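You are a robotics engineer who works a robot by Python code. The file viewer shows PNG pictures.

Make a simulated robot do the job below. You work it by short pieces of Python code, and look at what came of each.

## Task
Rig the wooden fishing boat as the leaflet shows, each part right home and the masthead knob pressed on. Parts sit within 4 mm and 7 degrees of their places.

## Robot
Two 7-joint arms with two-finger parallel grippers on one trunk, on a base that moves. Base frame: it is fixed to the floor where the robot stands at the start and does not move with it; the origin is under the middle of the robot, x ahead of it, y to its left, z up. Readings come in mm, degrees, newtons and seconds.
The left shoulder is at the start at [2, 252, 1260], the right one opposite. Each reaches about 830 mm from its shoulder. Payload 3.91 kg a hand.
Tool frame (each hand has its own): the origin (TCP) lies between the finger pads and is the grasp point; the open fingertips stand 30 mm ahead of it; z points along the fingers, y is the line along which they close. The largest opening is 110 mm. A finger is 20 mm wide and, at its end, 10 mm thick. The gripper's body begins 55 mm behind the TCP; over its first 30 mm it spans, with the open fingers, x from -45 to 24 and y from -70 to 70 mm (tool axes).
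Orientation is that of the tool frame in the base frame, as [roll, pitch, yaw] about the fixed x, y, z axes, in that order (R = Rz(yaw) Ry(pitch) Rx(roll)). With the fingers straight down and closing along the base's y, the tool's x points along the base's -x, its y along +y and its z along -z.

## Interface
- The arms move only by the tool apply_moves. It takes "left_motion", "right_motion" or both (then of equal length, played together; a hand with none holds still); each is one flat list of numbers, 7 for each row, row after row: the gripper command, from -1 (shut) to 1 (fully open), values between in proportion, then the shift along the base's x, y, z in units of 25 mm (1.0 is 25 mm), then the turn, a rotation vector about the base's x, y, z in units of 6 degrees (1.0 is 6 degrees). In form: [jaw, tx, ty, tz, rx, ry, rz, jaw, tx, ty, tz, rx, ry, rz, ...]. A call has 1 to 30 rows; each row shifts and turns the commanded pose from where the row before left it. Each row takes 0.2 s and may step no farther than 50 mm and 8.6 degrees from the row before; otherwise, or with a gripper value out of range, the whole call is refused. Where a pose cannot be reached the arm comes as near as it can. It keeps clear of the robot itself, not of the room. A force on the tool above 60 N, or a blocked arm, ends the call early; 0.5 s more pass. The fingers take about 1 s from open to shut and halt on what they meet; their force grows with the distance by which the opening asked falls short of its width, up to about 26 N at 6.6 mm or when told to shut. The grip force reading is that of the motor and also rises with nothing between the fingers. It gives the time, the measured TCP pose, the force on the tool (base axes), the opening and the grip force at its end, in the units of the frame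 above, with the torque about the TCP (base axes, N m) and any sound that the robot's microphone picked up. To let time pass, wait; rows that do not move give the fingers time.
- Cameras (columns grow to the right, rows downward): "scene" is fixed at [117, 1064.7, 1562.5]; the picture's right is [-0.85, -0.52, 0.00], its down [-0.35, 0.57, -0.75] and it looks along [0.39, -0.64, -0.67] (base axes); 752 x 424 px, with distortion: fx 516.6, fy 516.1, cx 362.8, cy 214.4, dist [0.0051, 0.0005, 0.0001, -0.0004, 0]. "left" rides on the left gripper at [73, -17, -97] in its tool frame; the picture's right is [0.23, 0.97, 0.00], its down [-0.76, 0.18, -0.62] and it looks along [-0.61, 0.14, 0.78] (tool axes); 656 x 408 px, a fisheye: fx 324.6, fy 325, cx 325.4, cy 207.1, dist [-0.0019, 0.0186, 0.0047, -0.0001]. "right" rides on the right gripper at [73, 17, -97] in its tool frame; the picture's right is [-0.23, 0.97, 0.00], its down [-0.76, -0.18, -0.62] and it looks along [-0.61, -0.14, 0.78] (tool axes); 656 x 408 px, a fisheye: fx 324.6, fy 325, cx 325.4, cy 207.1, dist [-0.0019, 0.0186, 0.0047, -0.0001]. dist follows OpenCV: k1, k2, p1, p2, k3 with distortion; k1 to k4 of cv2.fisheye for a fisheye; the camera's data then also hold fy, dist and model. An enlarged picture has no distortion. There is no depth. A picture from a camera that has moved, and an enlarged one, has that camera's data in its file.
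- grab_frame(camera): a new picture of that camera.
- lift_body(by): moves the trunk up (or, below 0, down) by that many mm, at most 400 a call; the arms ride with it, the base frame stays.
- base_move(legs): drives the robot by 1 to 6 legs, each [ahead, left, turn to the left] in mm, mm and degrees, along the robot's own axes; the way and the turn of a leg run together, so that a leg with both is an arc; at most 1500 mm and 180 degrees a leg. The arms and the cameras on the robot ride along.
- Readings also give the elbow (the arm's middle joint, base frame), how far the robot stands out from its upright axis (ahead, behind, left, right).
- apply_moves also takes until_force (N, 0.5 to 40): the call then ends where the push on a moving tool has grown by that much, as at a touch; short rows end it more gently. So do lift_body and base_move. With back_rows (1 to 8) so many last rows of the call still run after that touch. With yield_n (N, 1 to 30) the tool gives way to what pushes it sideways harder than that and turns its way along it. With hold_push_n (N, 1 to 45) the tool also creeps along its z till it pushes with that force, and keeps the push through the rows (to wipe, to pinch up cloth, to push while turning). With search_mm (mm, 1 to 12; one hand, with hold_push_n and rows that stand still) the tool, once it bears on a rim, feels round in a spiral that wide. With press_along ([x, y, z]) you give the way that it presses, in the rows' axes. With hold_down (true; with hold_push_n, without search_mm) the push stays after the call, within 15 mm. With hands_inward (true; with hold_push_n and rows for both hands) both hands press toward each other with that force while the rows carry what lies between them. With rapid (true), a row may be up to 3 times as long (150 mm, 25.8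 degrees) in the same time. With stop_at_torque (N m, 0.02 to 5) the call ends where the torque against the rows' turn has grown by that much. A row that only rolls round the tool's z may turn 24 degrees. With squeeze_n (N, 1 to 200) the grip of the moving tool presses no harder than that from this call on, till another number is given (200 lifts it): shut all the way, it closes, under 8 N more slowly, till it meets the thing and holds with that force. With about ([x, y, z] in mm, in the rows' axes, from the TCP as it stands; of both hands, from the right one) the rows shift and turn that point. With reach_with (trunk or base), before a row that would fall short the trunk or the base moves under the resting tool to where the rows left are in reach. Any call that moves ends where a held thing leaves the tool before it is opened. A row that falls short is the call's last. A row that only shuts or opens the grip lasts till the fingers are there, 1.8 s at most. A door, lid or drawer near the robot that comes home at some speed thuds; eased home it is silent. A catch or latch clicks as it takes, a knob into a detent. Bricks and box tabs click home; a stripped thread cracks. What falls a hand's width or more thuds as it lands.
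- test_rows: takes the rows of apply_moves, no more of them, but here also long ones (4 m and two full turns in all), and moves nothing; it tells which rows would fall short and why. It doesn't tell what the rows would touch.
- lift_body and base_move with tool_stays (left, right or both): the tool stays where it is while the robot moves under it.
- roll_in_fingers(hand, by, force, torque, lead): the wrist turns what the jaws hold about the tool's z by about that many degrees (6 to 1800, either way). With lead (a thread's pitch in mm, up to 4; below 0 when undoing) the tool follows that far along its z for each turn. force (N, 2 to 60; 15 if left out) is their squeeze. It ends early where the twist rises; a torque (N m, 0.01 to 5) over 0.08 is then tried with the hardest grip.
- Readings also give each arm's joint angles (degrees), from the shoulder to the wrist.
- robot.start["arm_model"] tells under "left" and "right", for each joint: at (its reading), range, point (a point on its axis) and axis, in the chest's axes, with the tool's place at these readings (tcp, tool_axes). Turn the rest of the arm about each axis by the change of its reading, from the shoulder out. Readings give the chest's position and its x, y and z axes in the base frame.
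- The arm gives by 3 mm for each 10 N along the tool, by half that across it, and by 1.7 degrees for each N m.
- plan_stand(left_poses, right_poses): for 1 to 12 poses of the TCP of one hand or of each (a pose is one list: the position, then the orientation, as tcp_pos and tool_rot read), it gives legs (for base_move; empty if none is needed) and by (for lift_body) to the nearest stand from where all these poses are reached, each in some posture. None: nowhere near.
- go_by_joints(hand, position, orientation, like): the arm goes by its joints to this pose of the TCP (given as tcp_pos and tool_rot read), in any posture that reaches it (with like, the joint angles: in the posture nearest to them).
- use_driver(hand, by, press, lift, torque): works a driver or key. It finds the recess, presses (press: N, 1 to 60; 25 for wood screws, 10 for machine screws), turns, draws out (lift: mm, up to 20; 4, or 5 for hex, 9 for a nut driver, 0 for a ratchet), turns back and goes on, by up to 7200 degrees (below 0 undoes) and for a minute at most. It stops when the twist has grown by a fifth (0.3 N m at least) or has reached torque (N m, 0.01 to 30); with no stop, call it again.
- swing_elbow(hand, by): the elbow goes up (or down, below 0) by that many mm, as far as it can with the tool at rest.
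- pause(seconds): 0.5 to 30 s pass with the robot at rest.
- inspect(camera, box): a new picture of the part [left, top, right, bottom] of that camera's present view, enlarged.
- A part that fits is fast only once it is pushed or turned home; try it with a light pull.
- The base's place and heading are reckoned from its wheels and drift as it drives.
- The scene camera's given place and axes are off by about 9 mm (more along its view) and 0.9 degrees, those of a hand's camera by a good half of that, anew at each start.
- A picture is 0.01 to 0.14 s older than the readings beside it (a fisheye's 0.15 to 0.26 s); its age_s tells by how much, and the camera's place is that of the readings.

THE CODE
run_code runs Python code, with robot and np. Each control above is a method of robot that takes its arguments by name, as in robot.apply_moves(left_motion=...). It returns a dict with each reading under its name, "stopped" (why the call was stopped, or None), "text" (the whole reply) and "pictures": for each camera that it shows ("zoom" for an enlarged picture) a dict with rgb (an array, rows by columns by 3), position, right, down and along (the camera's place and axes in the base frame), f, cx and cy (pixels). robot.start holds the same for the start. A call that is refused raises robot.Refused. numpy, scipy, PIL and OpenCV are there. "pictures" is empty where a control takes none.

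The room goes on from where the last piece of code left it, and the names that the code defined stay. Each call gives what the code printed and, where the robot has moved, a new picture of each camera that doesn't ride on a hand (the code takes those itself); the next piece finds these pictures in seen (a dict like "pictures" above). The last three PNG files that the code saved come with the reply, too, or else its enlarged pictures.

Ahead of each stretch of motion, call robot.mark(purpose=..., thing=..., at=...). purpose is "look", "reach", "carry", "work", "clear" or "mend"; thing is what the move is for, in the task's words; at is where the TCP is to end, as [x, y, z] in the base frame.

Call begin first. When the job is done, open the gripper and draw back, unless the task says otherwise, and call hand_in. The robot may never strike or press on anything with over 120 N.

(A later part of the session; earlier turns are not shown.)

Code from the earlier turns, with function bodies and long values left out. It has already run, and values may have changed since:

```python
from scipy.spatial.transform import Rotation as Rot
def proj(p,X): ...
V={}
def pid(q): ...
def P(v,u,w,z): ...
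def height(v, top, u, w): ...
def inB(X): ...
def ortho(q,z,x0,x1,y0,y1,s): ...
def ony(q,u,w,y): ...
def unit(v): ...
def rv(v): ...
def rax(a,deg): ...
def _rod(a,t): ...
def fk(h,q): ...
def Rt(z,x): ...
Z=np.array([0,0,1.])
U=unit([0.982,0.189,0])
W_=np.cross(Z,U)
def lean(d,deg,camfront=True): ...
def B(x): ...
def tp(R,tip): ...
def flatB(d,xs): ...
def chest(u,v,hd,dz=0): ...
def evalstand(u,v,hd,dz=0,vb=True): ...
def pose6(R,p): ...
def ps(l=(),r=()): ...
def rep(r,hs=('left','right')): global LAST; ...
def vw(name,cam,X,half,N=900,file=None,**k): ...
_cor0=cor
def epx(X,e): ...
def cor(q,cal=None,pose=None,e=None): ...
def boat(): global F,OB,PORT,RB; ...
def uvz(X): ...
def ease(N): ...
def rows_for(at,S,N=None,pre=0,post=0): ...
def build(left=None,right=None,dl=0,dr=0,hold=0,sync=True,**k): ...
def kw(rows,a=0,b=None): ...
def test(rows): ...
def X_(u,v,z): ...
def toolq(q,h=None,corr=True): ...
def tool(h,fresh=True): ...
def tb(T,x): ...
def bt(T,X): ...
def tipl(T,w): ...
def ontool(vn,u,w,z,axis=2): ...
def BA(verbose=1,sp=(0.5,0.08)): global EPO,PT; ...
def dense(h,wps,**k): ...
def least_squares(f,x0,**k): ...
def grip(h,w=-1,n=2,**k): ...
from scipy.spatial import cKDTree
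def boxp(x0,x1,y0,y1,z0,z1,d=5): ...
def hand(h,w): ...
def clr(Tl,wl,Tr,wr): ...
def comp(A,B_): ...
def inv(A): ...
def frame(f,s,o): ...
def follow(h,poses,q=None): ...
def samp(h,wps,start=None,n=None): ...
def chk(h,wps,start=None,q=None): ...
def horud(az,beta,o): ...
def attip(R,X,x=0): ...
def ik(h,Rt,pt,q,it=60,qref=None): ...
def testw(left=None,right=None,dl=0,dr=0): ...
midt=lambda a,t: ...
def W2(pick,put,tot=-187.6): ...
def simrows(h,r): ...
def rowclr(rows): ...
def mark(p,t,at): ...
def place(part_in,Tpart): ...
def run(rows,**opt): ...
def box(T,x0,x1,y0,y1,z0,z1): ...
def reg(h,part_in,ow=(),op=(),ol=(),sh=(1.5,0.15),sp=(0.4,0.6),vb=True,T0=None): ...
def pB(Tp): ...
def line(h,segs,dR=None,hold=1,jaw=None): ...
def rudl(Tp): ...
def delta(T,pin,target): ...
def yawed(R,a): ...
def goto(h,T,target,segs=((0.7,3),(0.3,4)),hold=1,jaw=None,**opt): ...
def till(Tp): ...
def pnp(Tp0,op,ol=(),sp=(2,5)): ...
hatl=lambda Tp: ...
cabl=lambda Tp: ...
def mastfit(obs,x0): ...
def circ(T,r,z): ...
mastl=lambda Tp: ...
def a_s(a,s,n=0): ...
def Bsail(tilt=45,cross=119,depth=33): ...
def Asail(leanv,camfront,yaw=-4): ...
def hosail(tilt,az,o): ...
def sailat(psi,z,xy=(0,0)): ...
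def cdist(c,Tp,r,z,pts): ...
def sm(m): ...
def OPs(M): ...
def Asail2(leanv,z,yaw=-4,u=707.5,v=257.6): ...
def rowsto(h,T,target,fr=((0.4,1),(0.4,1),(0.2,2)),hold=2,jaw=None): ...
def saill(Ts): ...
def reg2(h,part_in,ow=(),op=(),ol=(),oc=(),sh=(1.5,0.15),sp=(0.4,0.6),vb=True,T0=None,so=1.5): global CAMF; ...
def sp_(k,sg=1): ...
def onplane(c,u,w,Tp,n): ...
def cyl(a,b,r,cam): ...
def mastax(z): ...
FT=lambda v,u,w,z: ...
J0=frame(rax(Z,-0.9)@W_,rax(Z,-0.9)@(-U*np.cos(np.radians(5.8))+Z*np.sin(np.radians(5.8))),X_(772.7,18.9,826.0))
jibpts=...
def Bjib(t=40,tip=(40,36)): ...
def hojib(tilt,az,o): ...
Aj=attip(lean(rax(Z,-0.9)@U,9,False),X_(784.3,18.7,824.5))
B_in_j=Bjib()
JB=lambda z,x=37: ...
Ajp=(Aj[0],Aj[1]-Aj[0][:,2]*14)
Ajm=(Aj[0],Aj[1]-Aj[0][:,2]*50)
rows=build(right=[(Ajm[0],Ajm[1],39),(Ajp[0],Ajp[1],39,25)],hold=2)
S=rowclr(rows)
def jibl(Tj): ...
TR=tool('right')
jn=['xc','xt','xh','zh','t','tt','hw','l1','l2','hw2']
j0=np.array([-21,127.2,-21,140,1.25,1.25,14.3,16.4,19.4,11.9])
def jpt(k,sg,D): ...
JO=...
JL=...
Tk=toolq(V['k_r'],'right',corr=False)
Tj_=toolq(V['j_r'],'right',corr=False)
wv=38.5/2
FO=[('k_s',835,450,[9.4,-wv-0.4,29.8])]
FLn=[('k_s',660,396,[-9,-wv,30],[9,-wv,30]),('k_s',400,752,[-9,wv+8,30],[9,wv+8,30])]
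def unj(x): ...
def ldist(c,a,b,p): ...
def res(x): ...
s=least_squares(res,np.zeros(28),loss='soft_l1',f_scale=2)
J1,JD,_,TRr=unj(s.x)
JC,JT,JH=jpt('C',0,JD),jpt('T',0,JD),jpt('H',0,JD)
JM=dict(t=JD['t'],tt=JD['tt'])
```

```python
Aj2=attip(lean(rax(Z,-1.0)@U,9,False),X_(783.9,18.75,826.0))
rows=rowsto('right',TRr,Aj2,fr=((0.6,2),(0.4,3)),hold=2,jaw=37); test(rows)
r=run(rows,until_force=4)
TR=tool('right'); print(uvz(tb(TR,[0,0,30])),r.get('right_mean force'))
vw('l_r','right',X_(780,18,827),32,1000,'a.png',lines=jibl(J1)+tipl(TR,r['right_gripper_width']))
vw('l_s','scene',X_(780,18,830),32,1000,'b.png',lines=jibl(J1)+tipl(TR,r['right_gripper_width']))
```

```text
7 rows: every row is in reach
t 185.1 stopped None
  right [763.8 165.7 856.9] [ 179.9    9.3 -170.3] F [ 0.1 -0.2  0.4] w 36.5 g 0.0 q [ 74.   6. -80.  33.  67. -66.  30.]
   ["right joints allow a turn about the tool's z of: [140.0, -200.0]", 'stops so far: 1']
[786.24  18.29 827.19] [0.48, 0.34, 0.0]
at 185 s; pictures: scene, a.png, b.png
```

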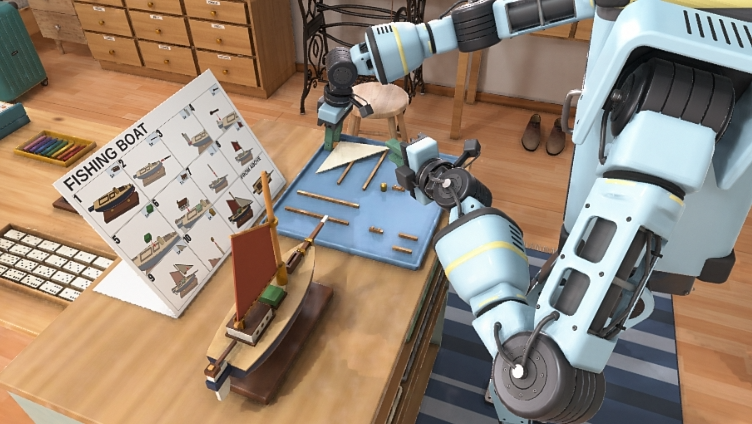

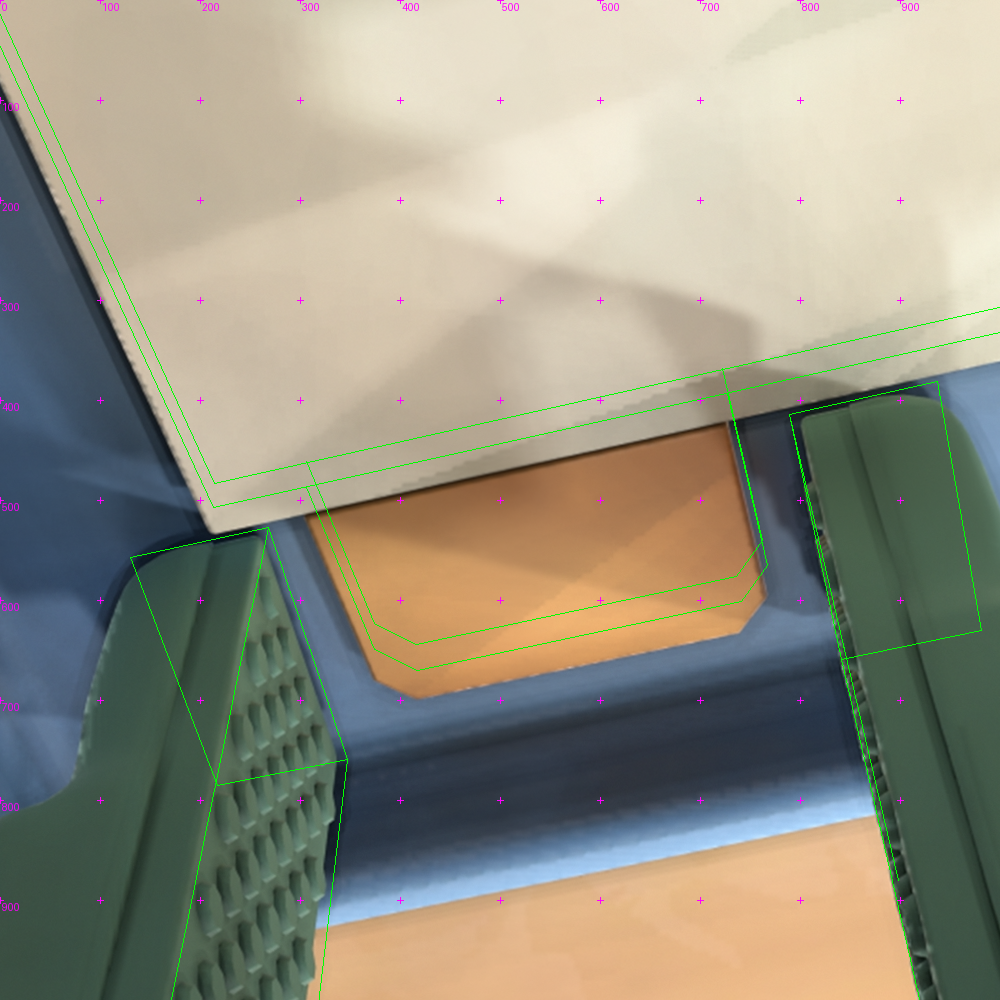

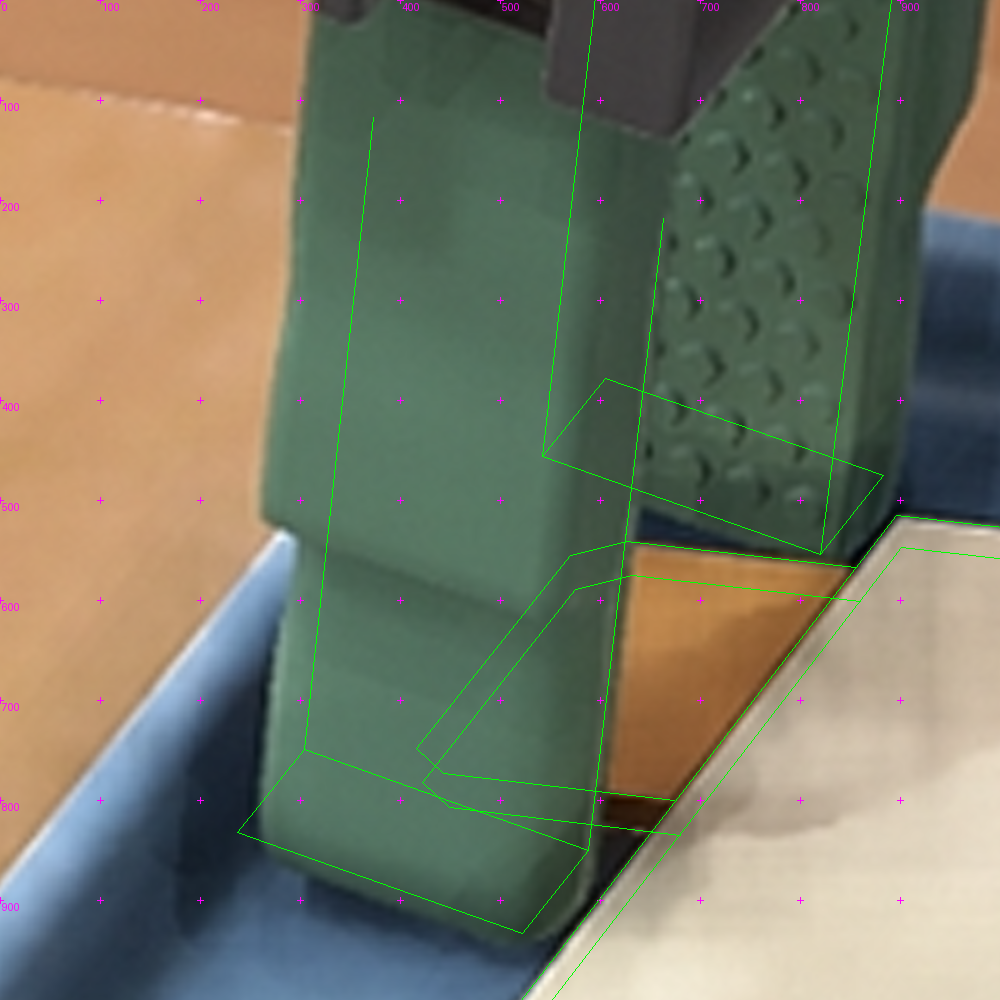

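```python
r=grip('right',-1,2,squeeze_n=20)
TR=tool('right'); print(uvz(tb(TR,[0,0,30])),r.get('right_mean force'))
vw('m_r','right',X_(780,18,827),32,1000,'a.png',lines=jibl(J1)+tipl(TR,r['right_gripper_width']))
vw('m_s2','scene',X_(730,55,832),100,1000,'b.png',lines=jibl(J1))
```

```text
t 186.1 stopped None
  right [763.9 165.7 857. ] [ 179.9    9.1 -170.2] F [-0.2 -0.1 -0.9] w 28.2 g 17.9 q [ 74.   6. -80.  33.  67. -66.  30.]
   ["right joints allow a turn about the tool's z of: [140.0, -200.0]", 'stops so far: 1']
[786.27  18.29 827.21] [0.01, 0.07, -0.05]
at 186 s; pictures: scene, a.png, b.png
```

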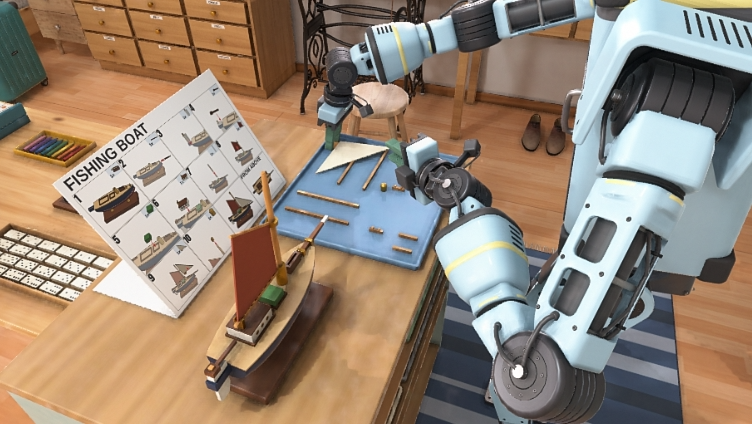

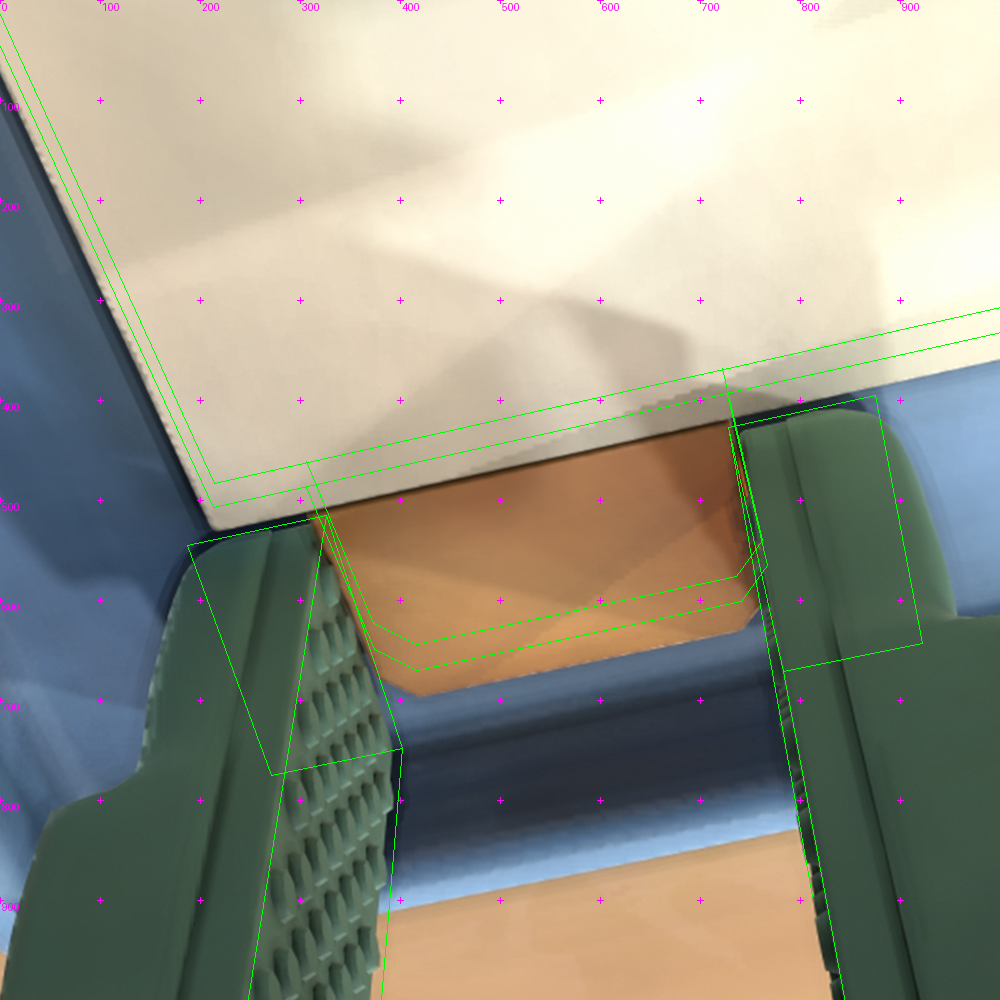

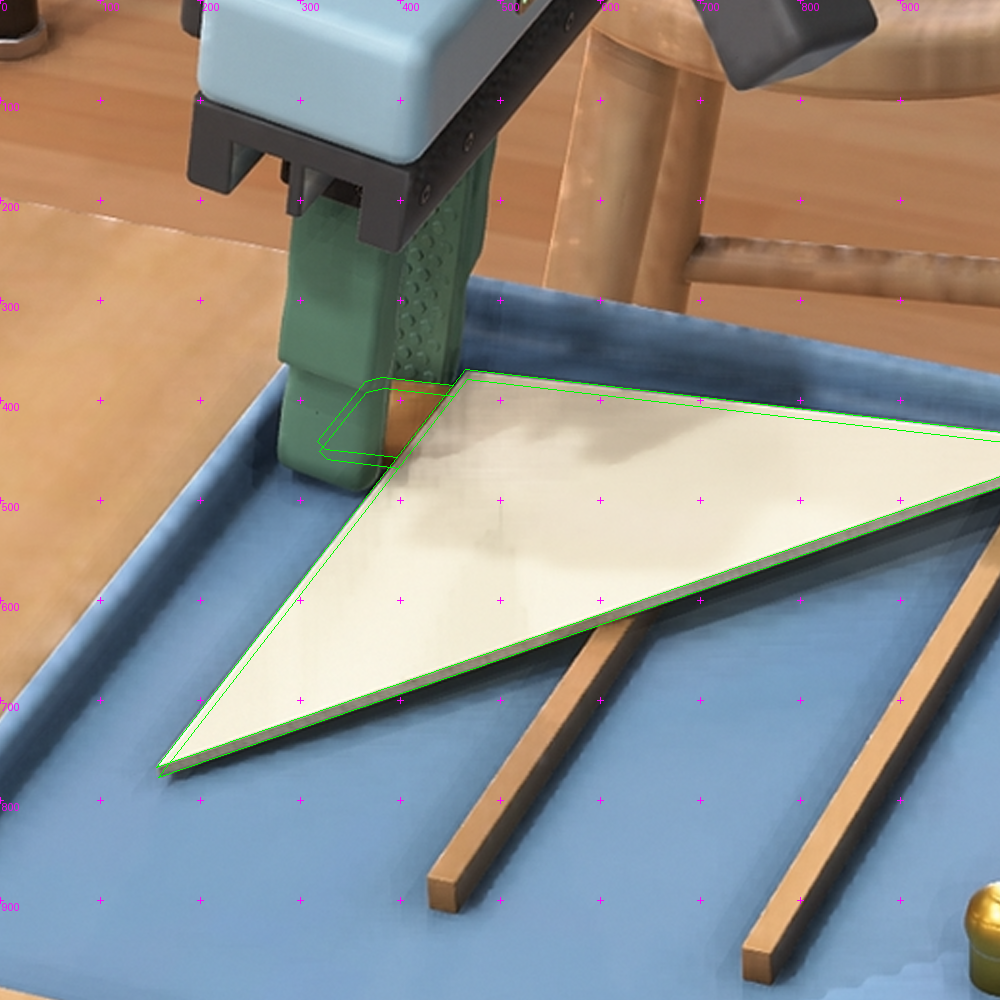

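```python
pinAj=comp(inv(Aj2),J1)
HJ=hojib(13,0,(665,140,985)); Ahj=place(pinAj,HJ)
mark('carry','jib',Ahj[1])
rows=line('right',[(Z*3,1),(Z*14-U*2,2),(Z*4-U*1,1)],hold=1); rows['right'][:,0]=-1
r=run(rows)
TR=tool('right'); Tj=comp(TR,pinAj)
vw('n_r','right',tb(Tj,[40,0,30]),100,1000,'a.png',lines=jibl(Tj))
vw('n_s','scene',tb(Tj,[40,0,60]),110,1000,'b.png',lines=jibl(Tj))
```

```text
t 187.3 stopped None
  right [761.4 163.1 876. ] [ 179.9    9.1 -170.2] F [ 0.1 -0.1 -0.6] w 28.2 g 17.9 q [ 75.   9. -80.  40.  66. -70.  33.]
   ["right joints allow a turn about the tool's z of: [140.0, -200.0]", 'stops so far: 1']
at 187 s; pictures: scene, a.png, b.png
```

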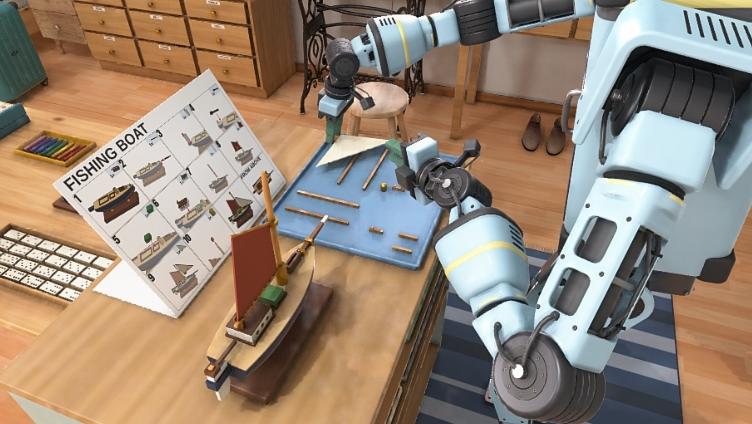

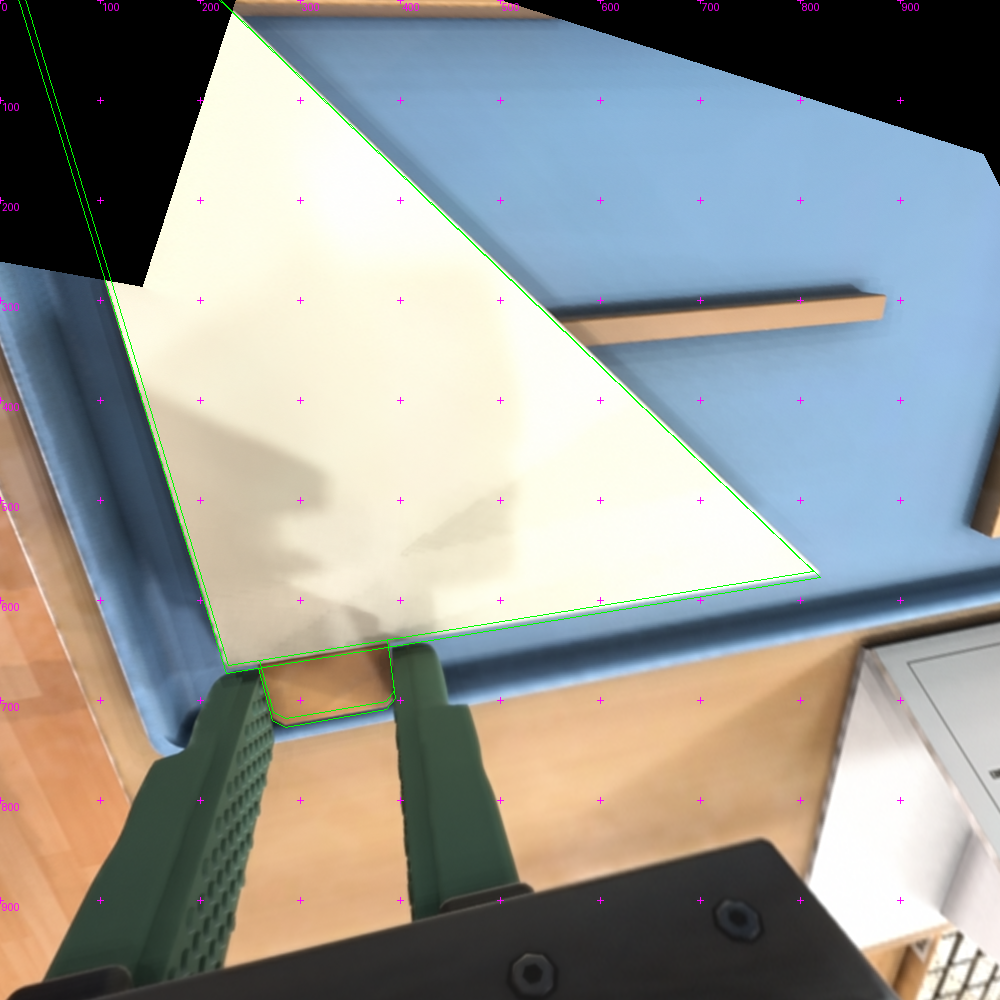

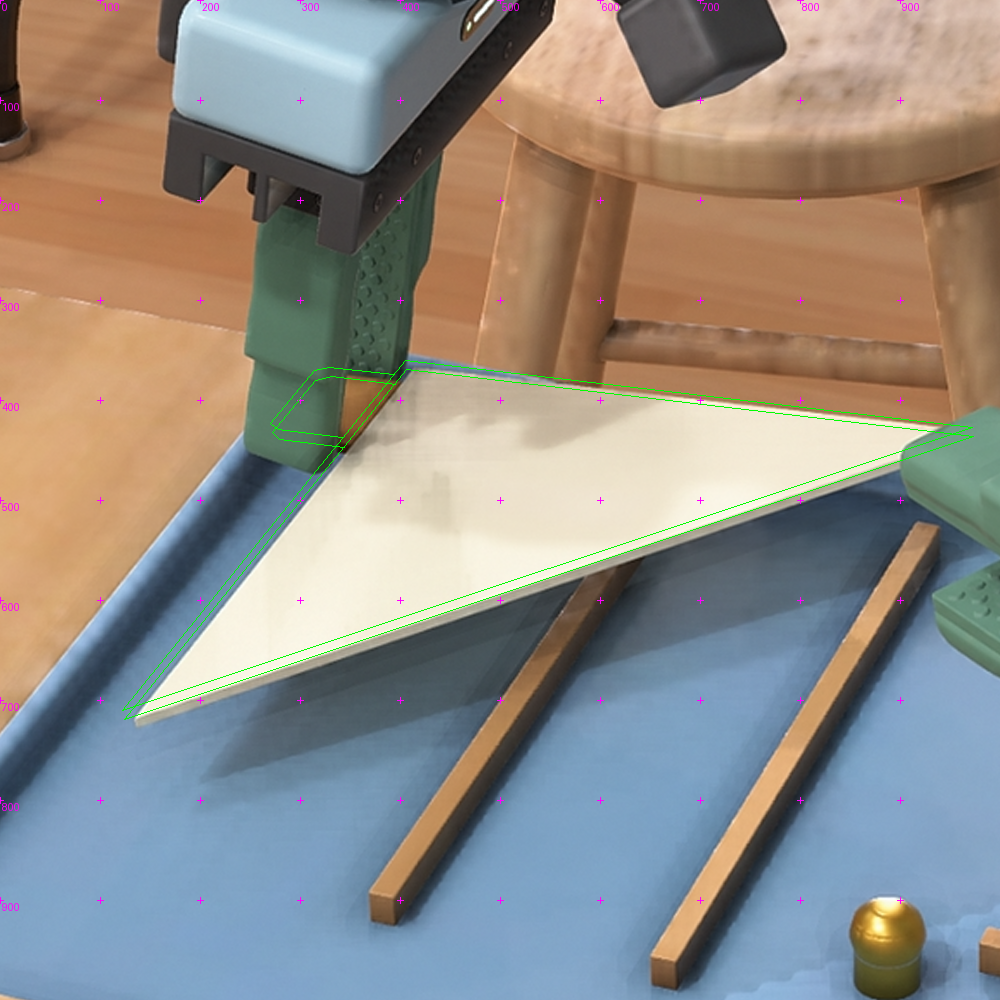

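```python
Bhj=comp(HJ,B_in_j); Bprej=(Bhj[0],Bhj[1]-Bhj[0][:,2]*50)
TR=tool('right')
rows=build(right=[(TR[0],TR[1]+Z*45-U*25+W_*15,0,24),(Ahj[0],Ahj[1],0,26)],left=[(Bprej[0],Bprej[1],18,14)],dl=5,hold=2)
rows['right'][:,0]=-1
test(rows); S=rowclr(rows)
dj=[round(cKDTree(tb(a[:2],hand('left',a[2]))).query(tb(comp(b[:2],pinAj),jibpts))[0].min()) for a,b in zip(S['left'],S['right'])]; print('left-jib',dj)
assert min(dj)>=14
r=run(rows)
TR=tool('right'); TL=tool('left'); Tj=comp(TR,pinAj)
vw('o_r','right',tb(Tj,[45,0,35]),100,1000,'a.png',lines=jibl(Tj)+tipl(TL,18))
vw('o_l','left',tb(Tj,[35,0,50]),110,1000,'b.png',lines=jibl(Tj)+tipl(TL,18))
vw('o_s','scene',tb(Tj,[45,0,60]),110,1000,'c.png',lines=jibl(Tj)+tipl(TL,18))
```

```text
13 rows: every row is in reach
hand clearance [201, 189, 176, 162, 146, 126, 99, 77, 68, 66, 67, 67, 67]
left-jib [261, 243, 222, 201, 178, 151, 117, 82, 49, 25, 18, 18, 18]
t 190.0 stopped None
  left [ 515.1  334.6 1008.6] [ -99.9   -8.2 -118.7] F [-0.9 -0.7 -0.9] w 18.4 g 0.0 q [ 23.  39. -51. 126.  -7. -29. 142.]
  right [ 637.   265.6 1012.6] [ 179.9    1.8 -169.1] F [0.1 0.5 0.5] w 28.2 g 18.1 q [ 84.  10. -79.  72.  74. -93.  60.]
   ["left joints allow a turn about the tool's z of: [360.0, -110.0]", "right joints allow a turn about the tool's z of: [130.0, -230.0]", 'stops so far: 1']
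at 190 s; pictures: scene, a.png, b.png, c.png
```

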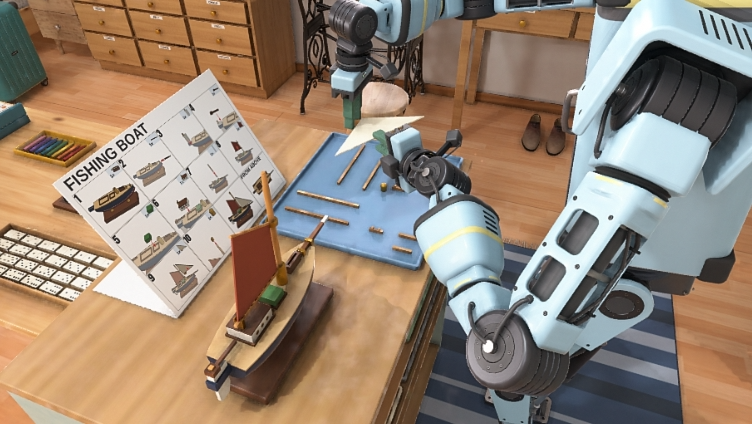

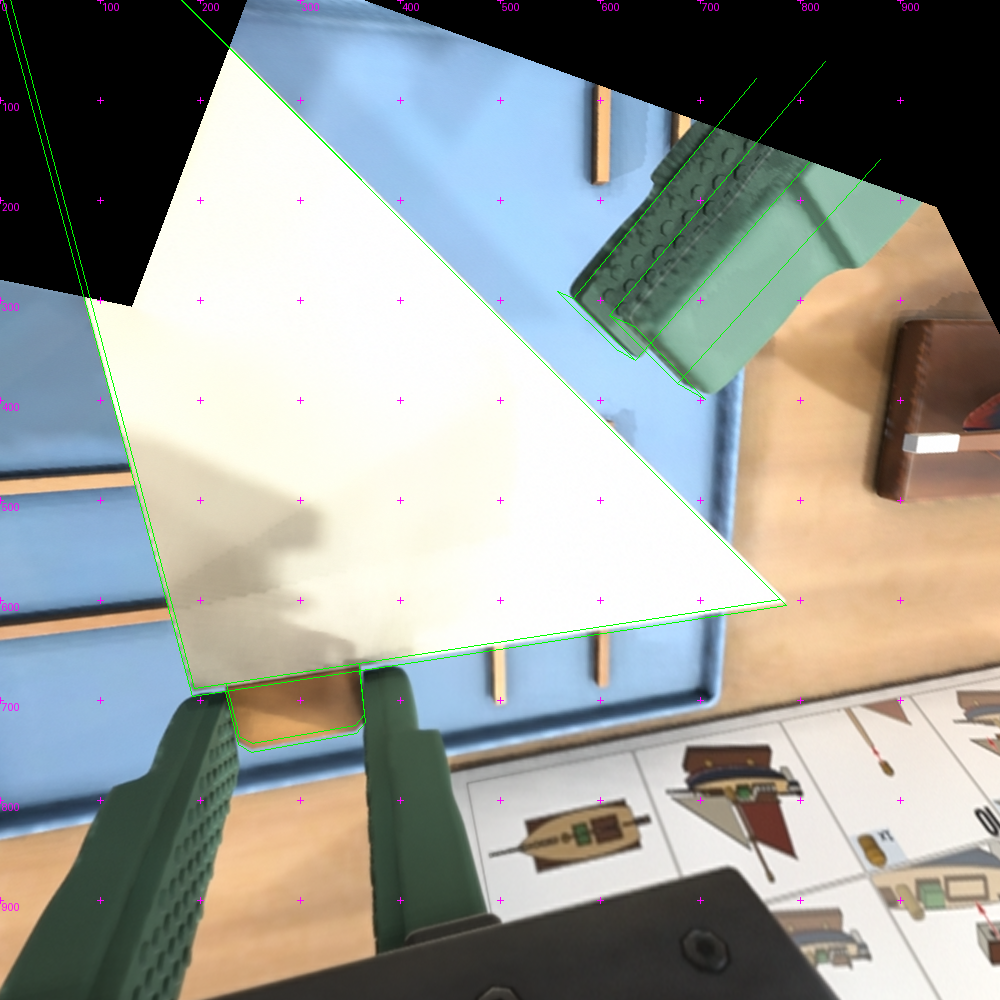

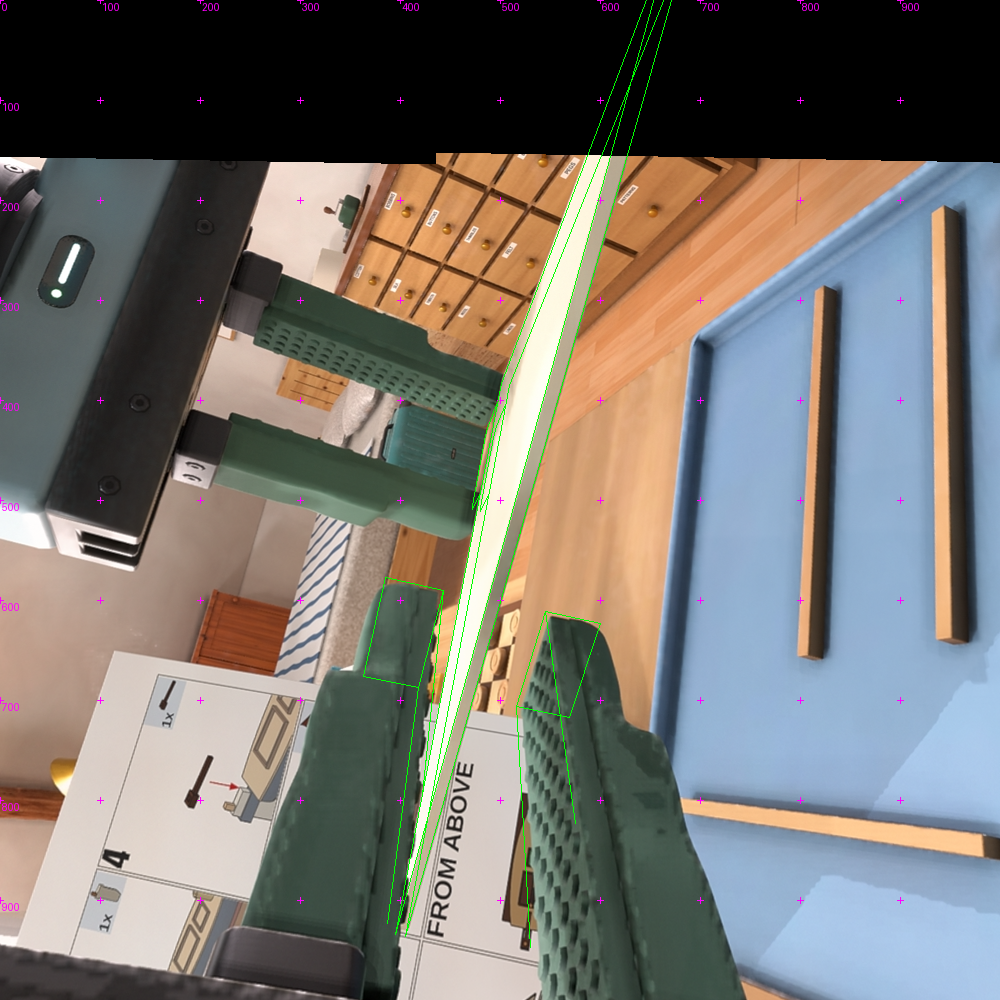

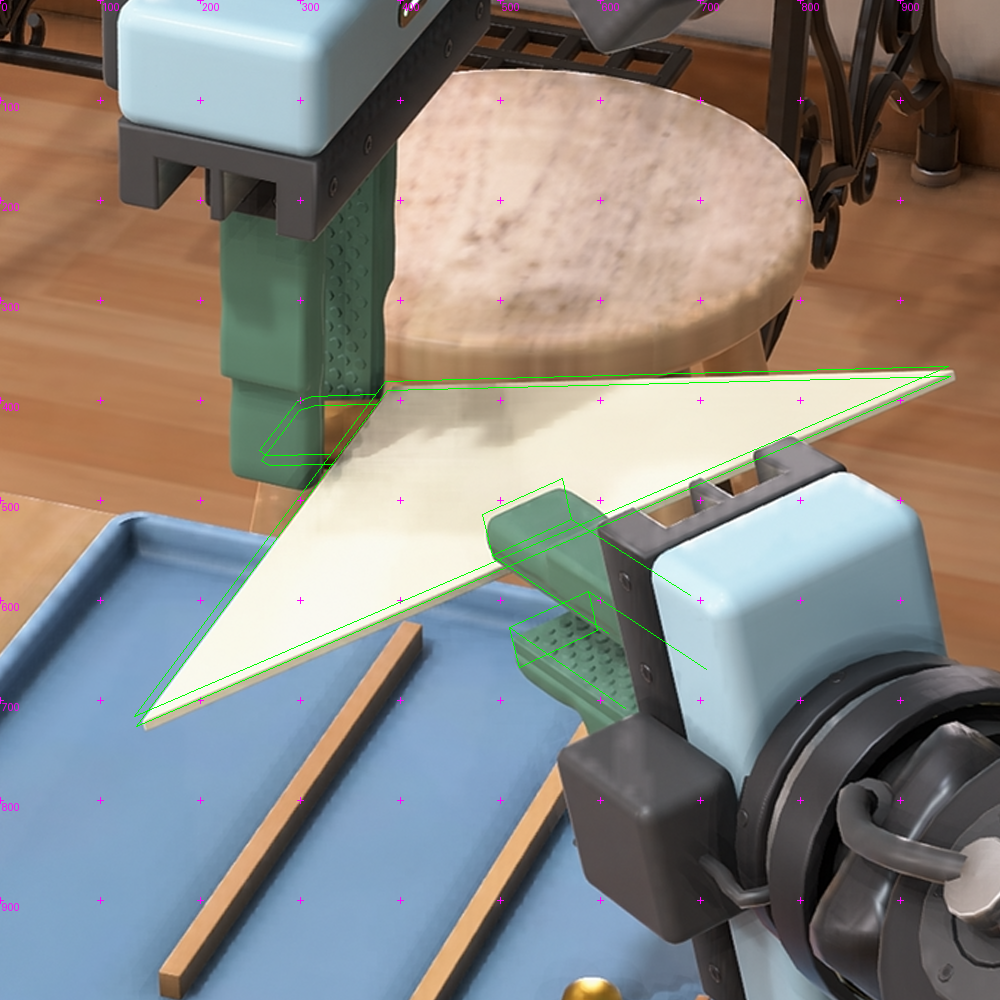

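```python
Bh2=comp(Tj,B_in_j); d=Bh2[1]-TL[1]; zt=TL[0][:,2]; lat=d-zt*(d@zt); ax=zt*(d@zt)
w=np.degrees(Rot.from_matrix(Bh2[0]@TL[0].T).as_rotvec()); print(d@TL[0],w@TL[0])
mark('reach','jib',Bh2[1])
rows=line('left',[(lat*0.9+ax*0.25,2),(lat*0.1+ax*0.6,2),(ax*0.15,1)],dR=w,hold=2,jaw=14)
test(rows); r=run(rows)
TL=tool('left'); print('jib in left tool',bt(TL,tb(Tj,[40,0,36])),bt(TL,tb(Tj,[60,0,60])))
vw('p_l','left',tb(Tj,[15,0,25]),60,1000,'a.png',lines=jibl(Tj)+tipl(TL,14))
vw('p_r','right',tb(Tj,[45,0,35]),100,1000,'b.png',lines=jibl(Tj)+tipl(TL,14))
```

```text
[-0.86  1.86 47.74] [ 0.06 -0.28 -0.27]
7 rows: every row is in reach
t 191.5 stopped None
  left [557.1 311.9 998.8] [ -99.7   -8.9 -118.2] F [ 0.1  0.2 -1. ] w 14.1 g 0.0 q [ 27.  32. -52. 117.  -5. -28. 141.]
   ["left joints allow a turn about the tool's z of: [360.0, -100.0]", 'stops so far: 1']
jib in left tool [ 0.32  0.62 30.91] [ 0.41  0.45 -0.33]
at 192 s; pictures: scene, a.png, b.png
```

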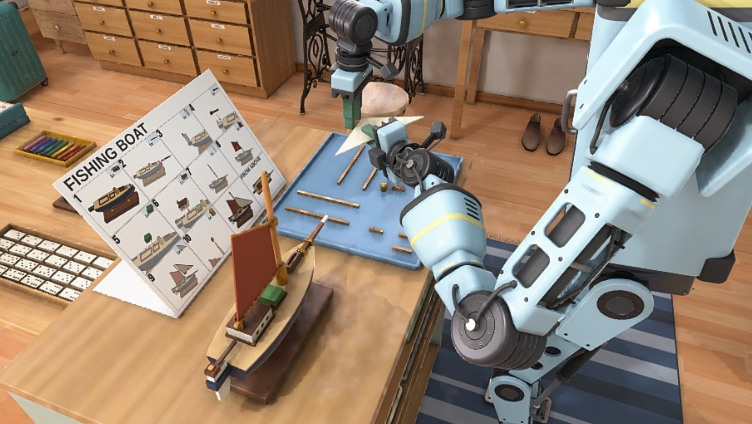

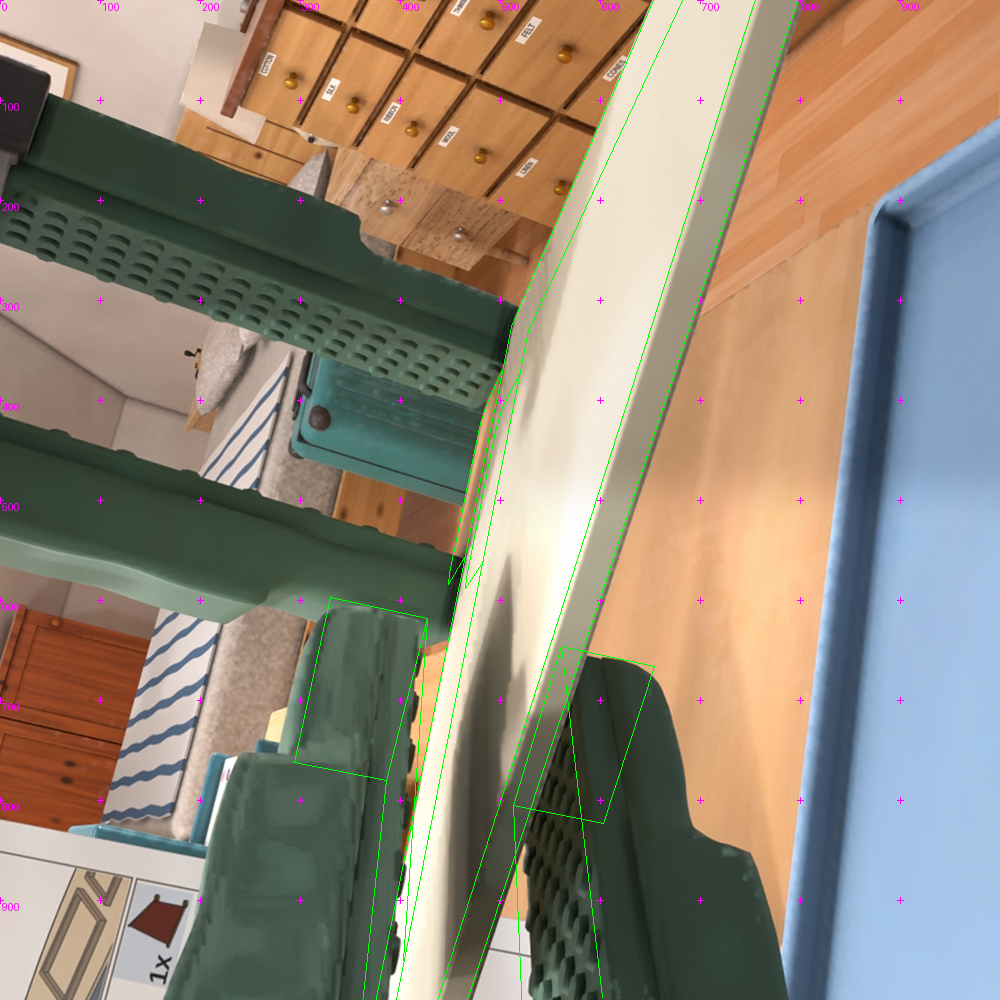

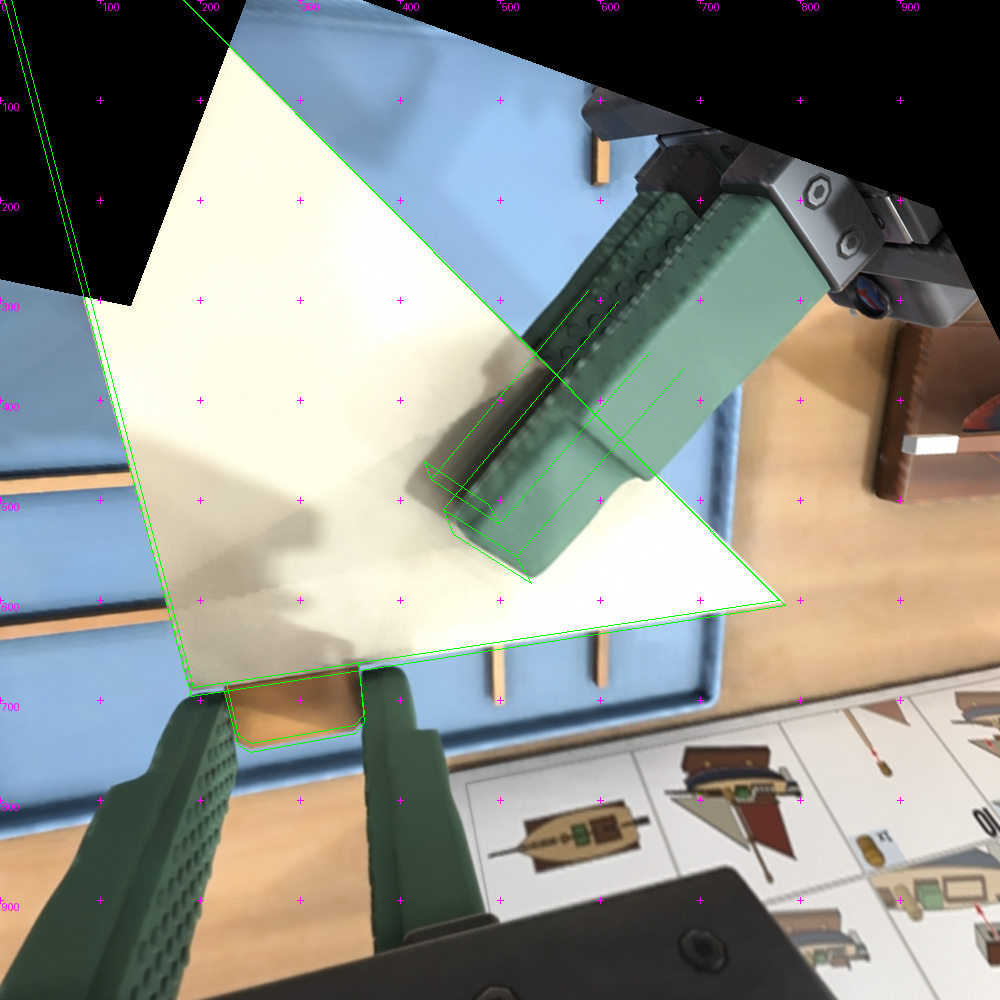

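```python
r=grip('left',-1,2)
print(r['right_ft_force'],r['right_gripper_width'])
if 0.3<r['left_gripper_width']<4:
    mark('clear','jib',tool('right')[1]+Z*35)
    r=grip('right',42,2)
    print(r['left_ft_force'],r['left_gripper_width'])
TL=tool('left'); pinJ=inv(B_in_j); Tj=comp(TL,pinJ)
vw('q_l','left',tb(Tj,[-3,0,-5]),26,1000,'a.png',lines=jibl(Tj))
vw('q_r','right',tb(Tj,[45,0,35]),100,1000,'b.png',lines=jibl(Tj)+tipl(TL,2.4))
vw('q_s','scene',tb(Tj,[45,0,60]),110,1000,'c.png',lines=jibl(Tj))
```

```text
t 192.3 stopped None
  left [557.  312.  998.5] [ -99.9   -8.9 -118.4] F [-0.8  0.8 -0.4] w 2.5 g 26.3 q [ 28.  32. -52. 117.  -5. -28. 140.]
   ["left joints allow a turn about the tool's z of: [360.0, -100.0]", 'stops so far: 1']
[0.2, -0.2, -0.1] 28.2
t 193.1 stopped None
  right [ 637.2  265.5 1012.7] [ 179.9    1.6 -169.1] F [0.4 0.2 0.7] w 42.1 g 0.1 q [ 84.  10. -80.  72.  74. -93.  60.]
   ["right joints allow a turn about the tool's z of: [130.0, -230.0]", 'stops so far: 1']
[-0.1, 0.5, 0.8] 2.4
at 193 s; pictures: scene, a.png, b.png, c.png
```

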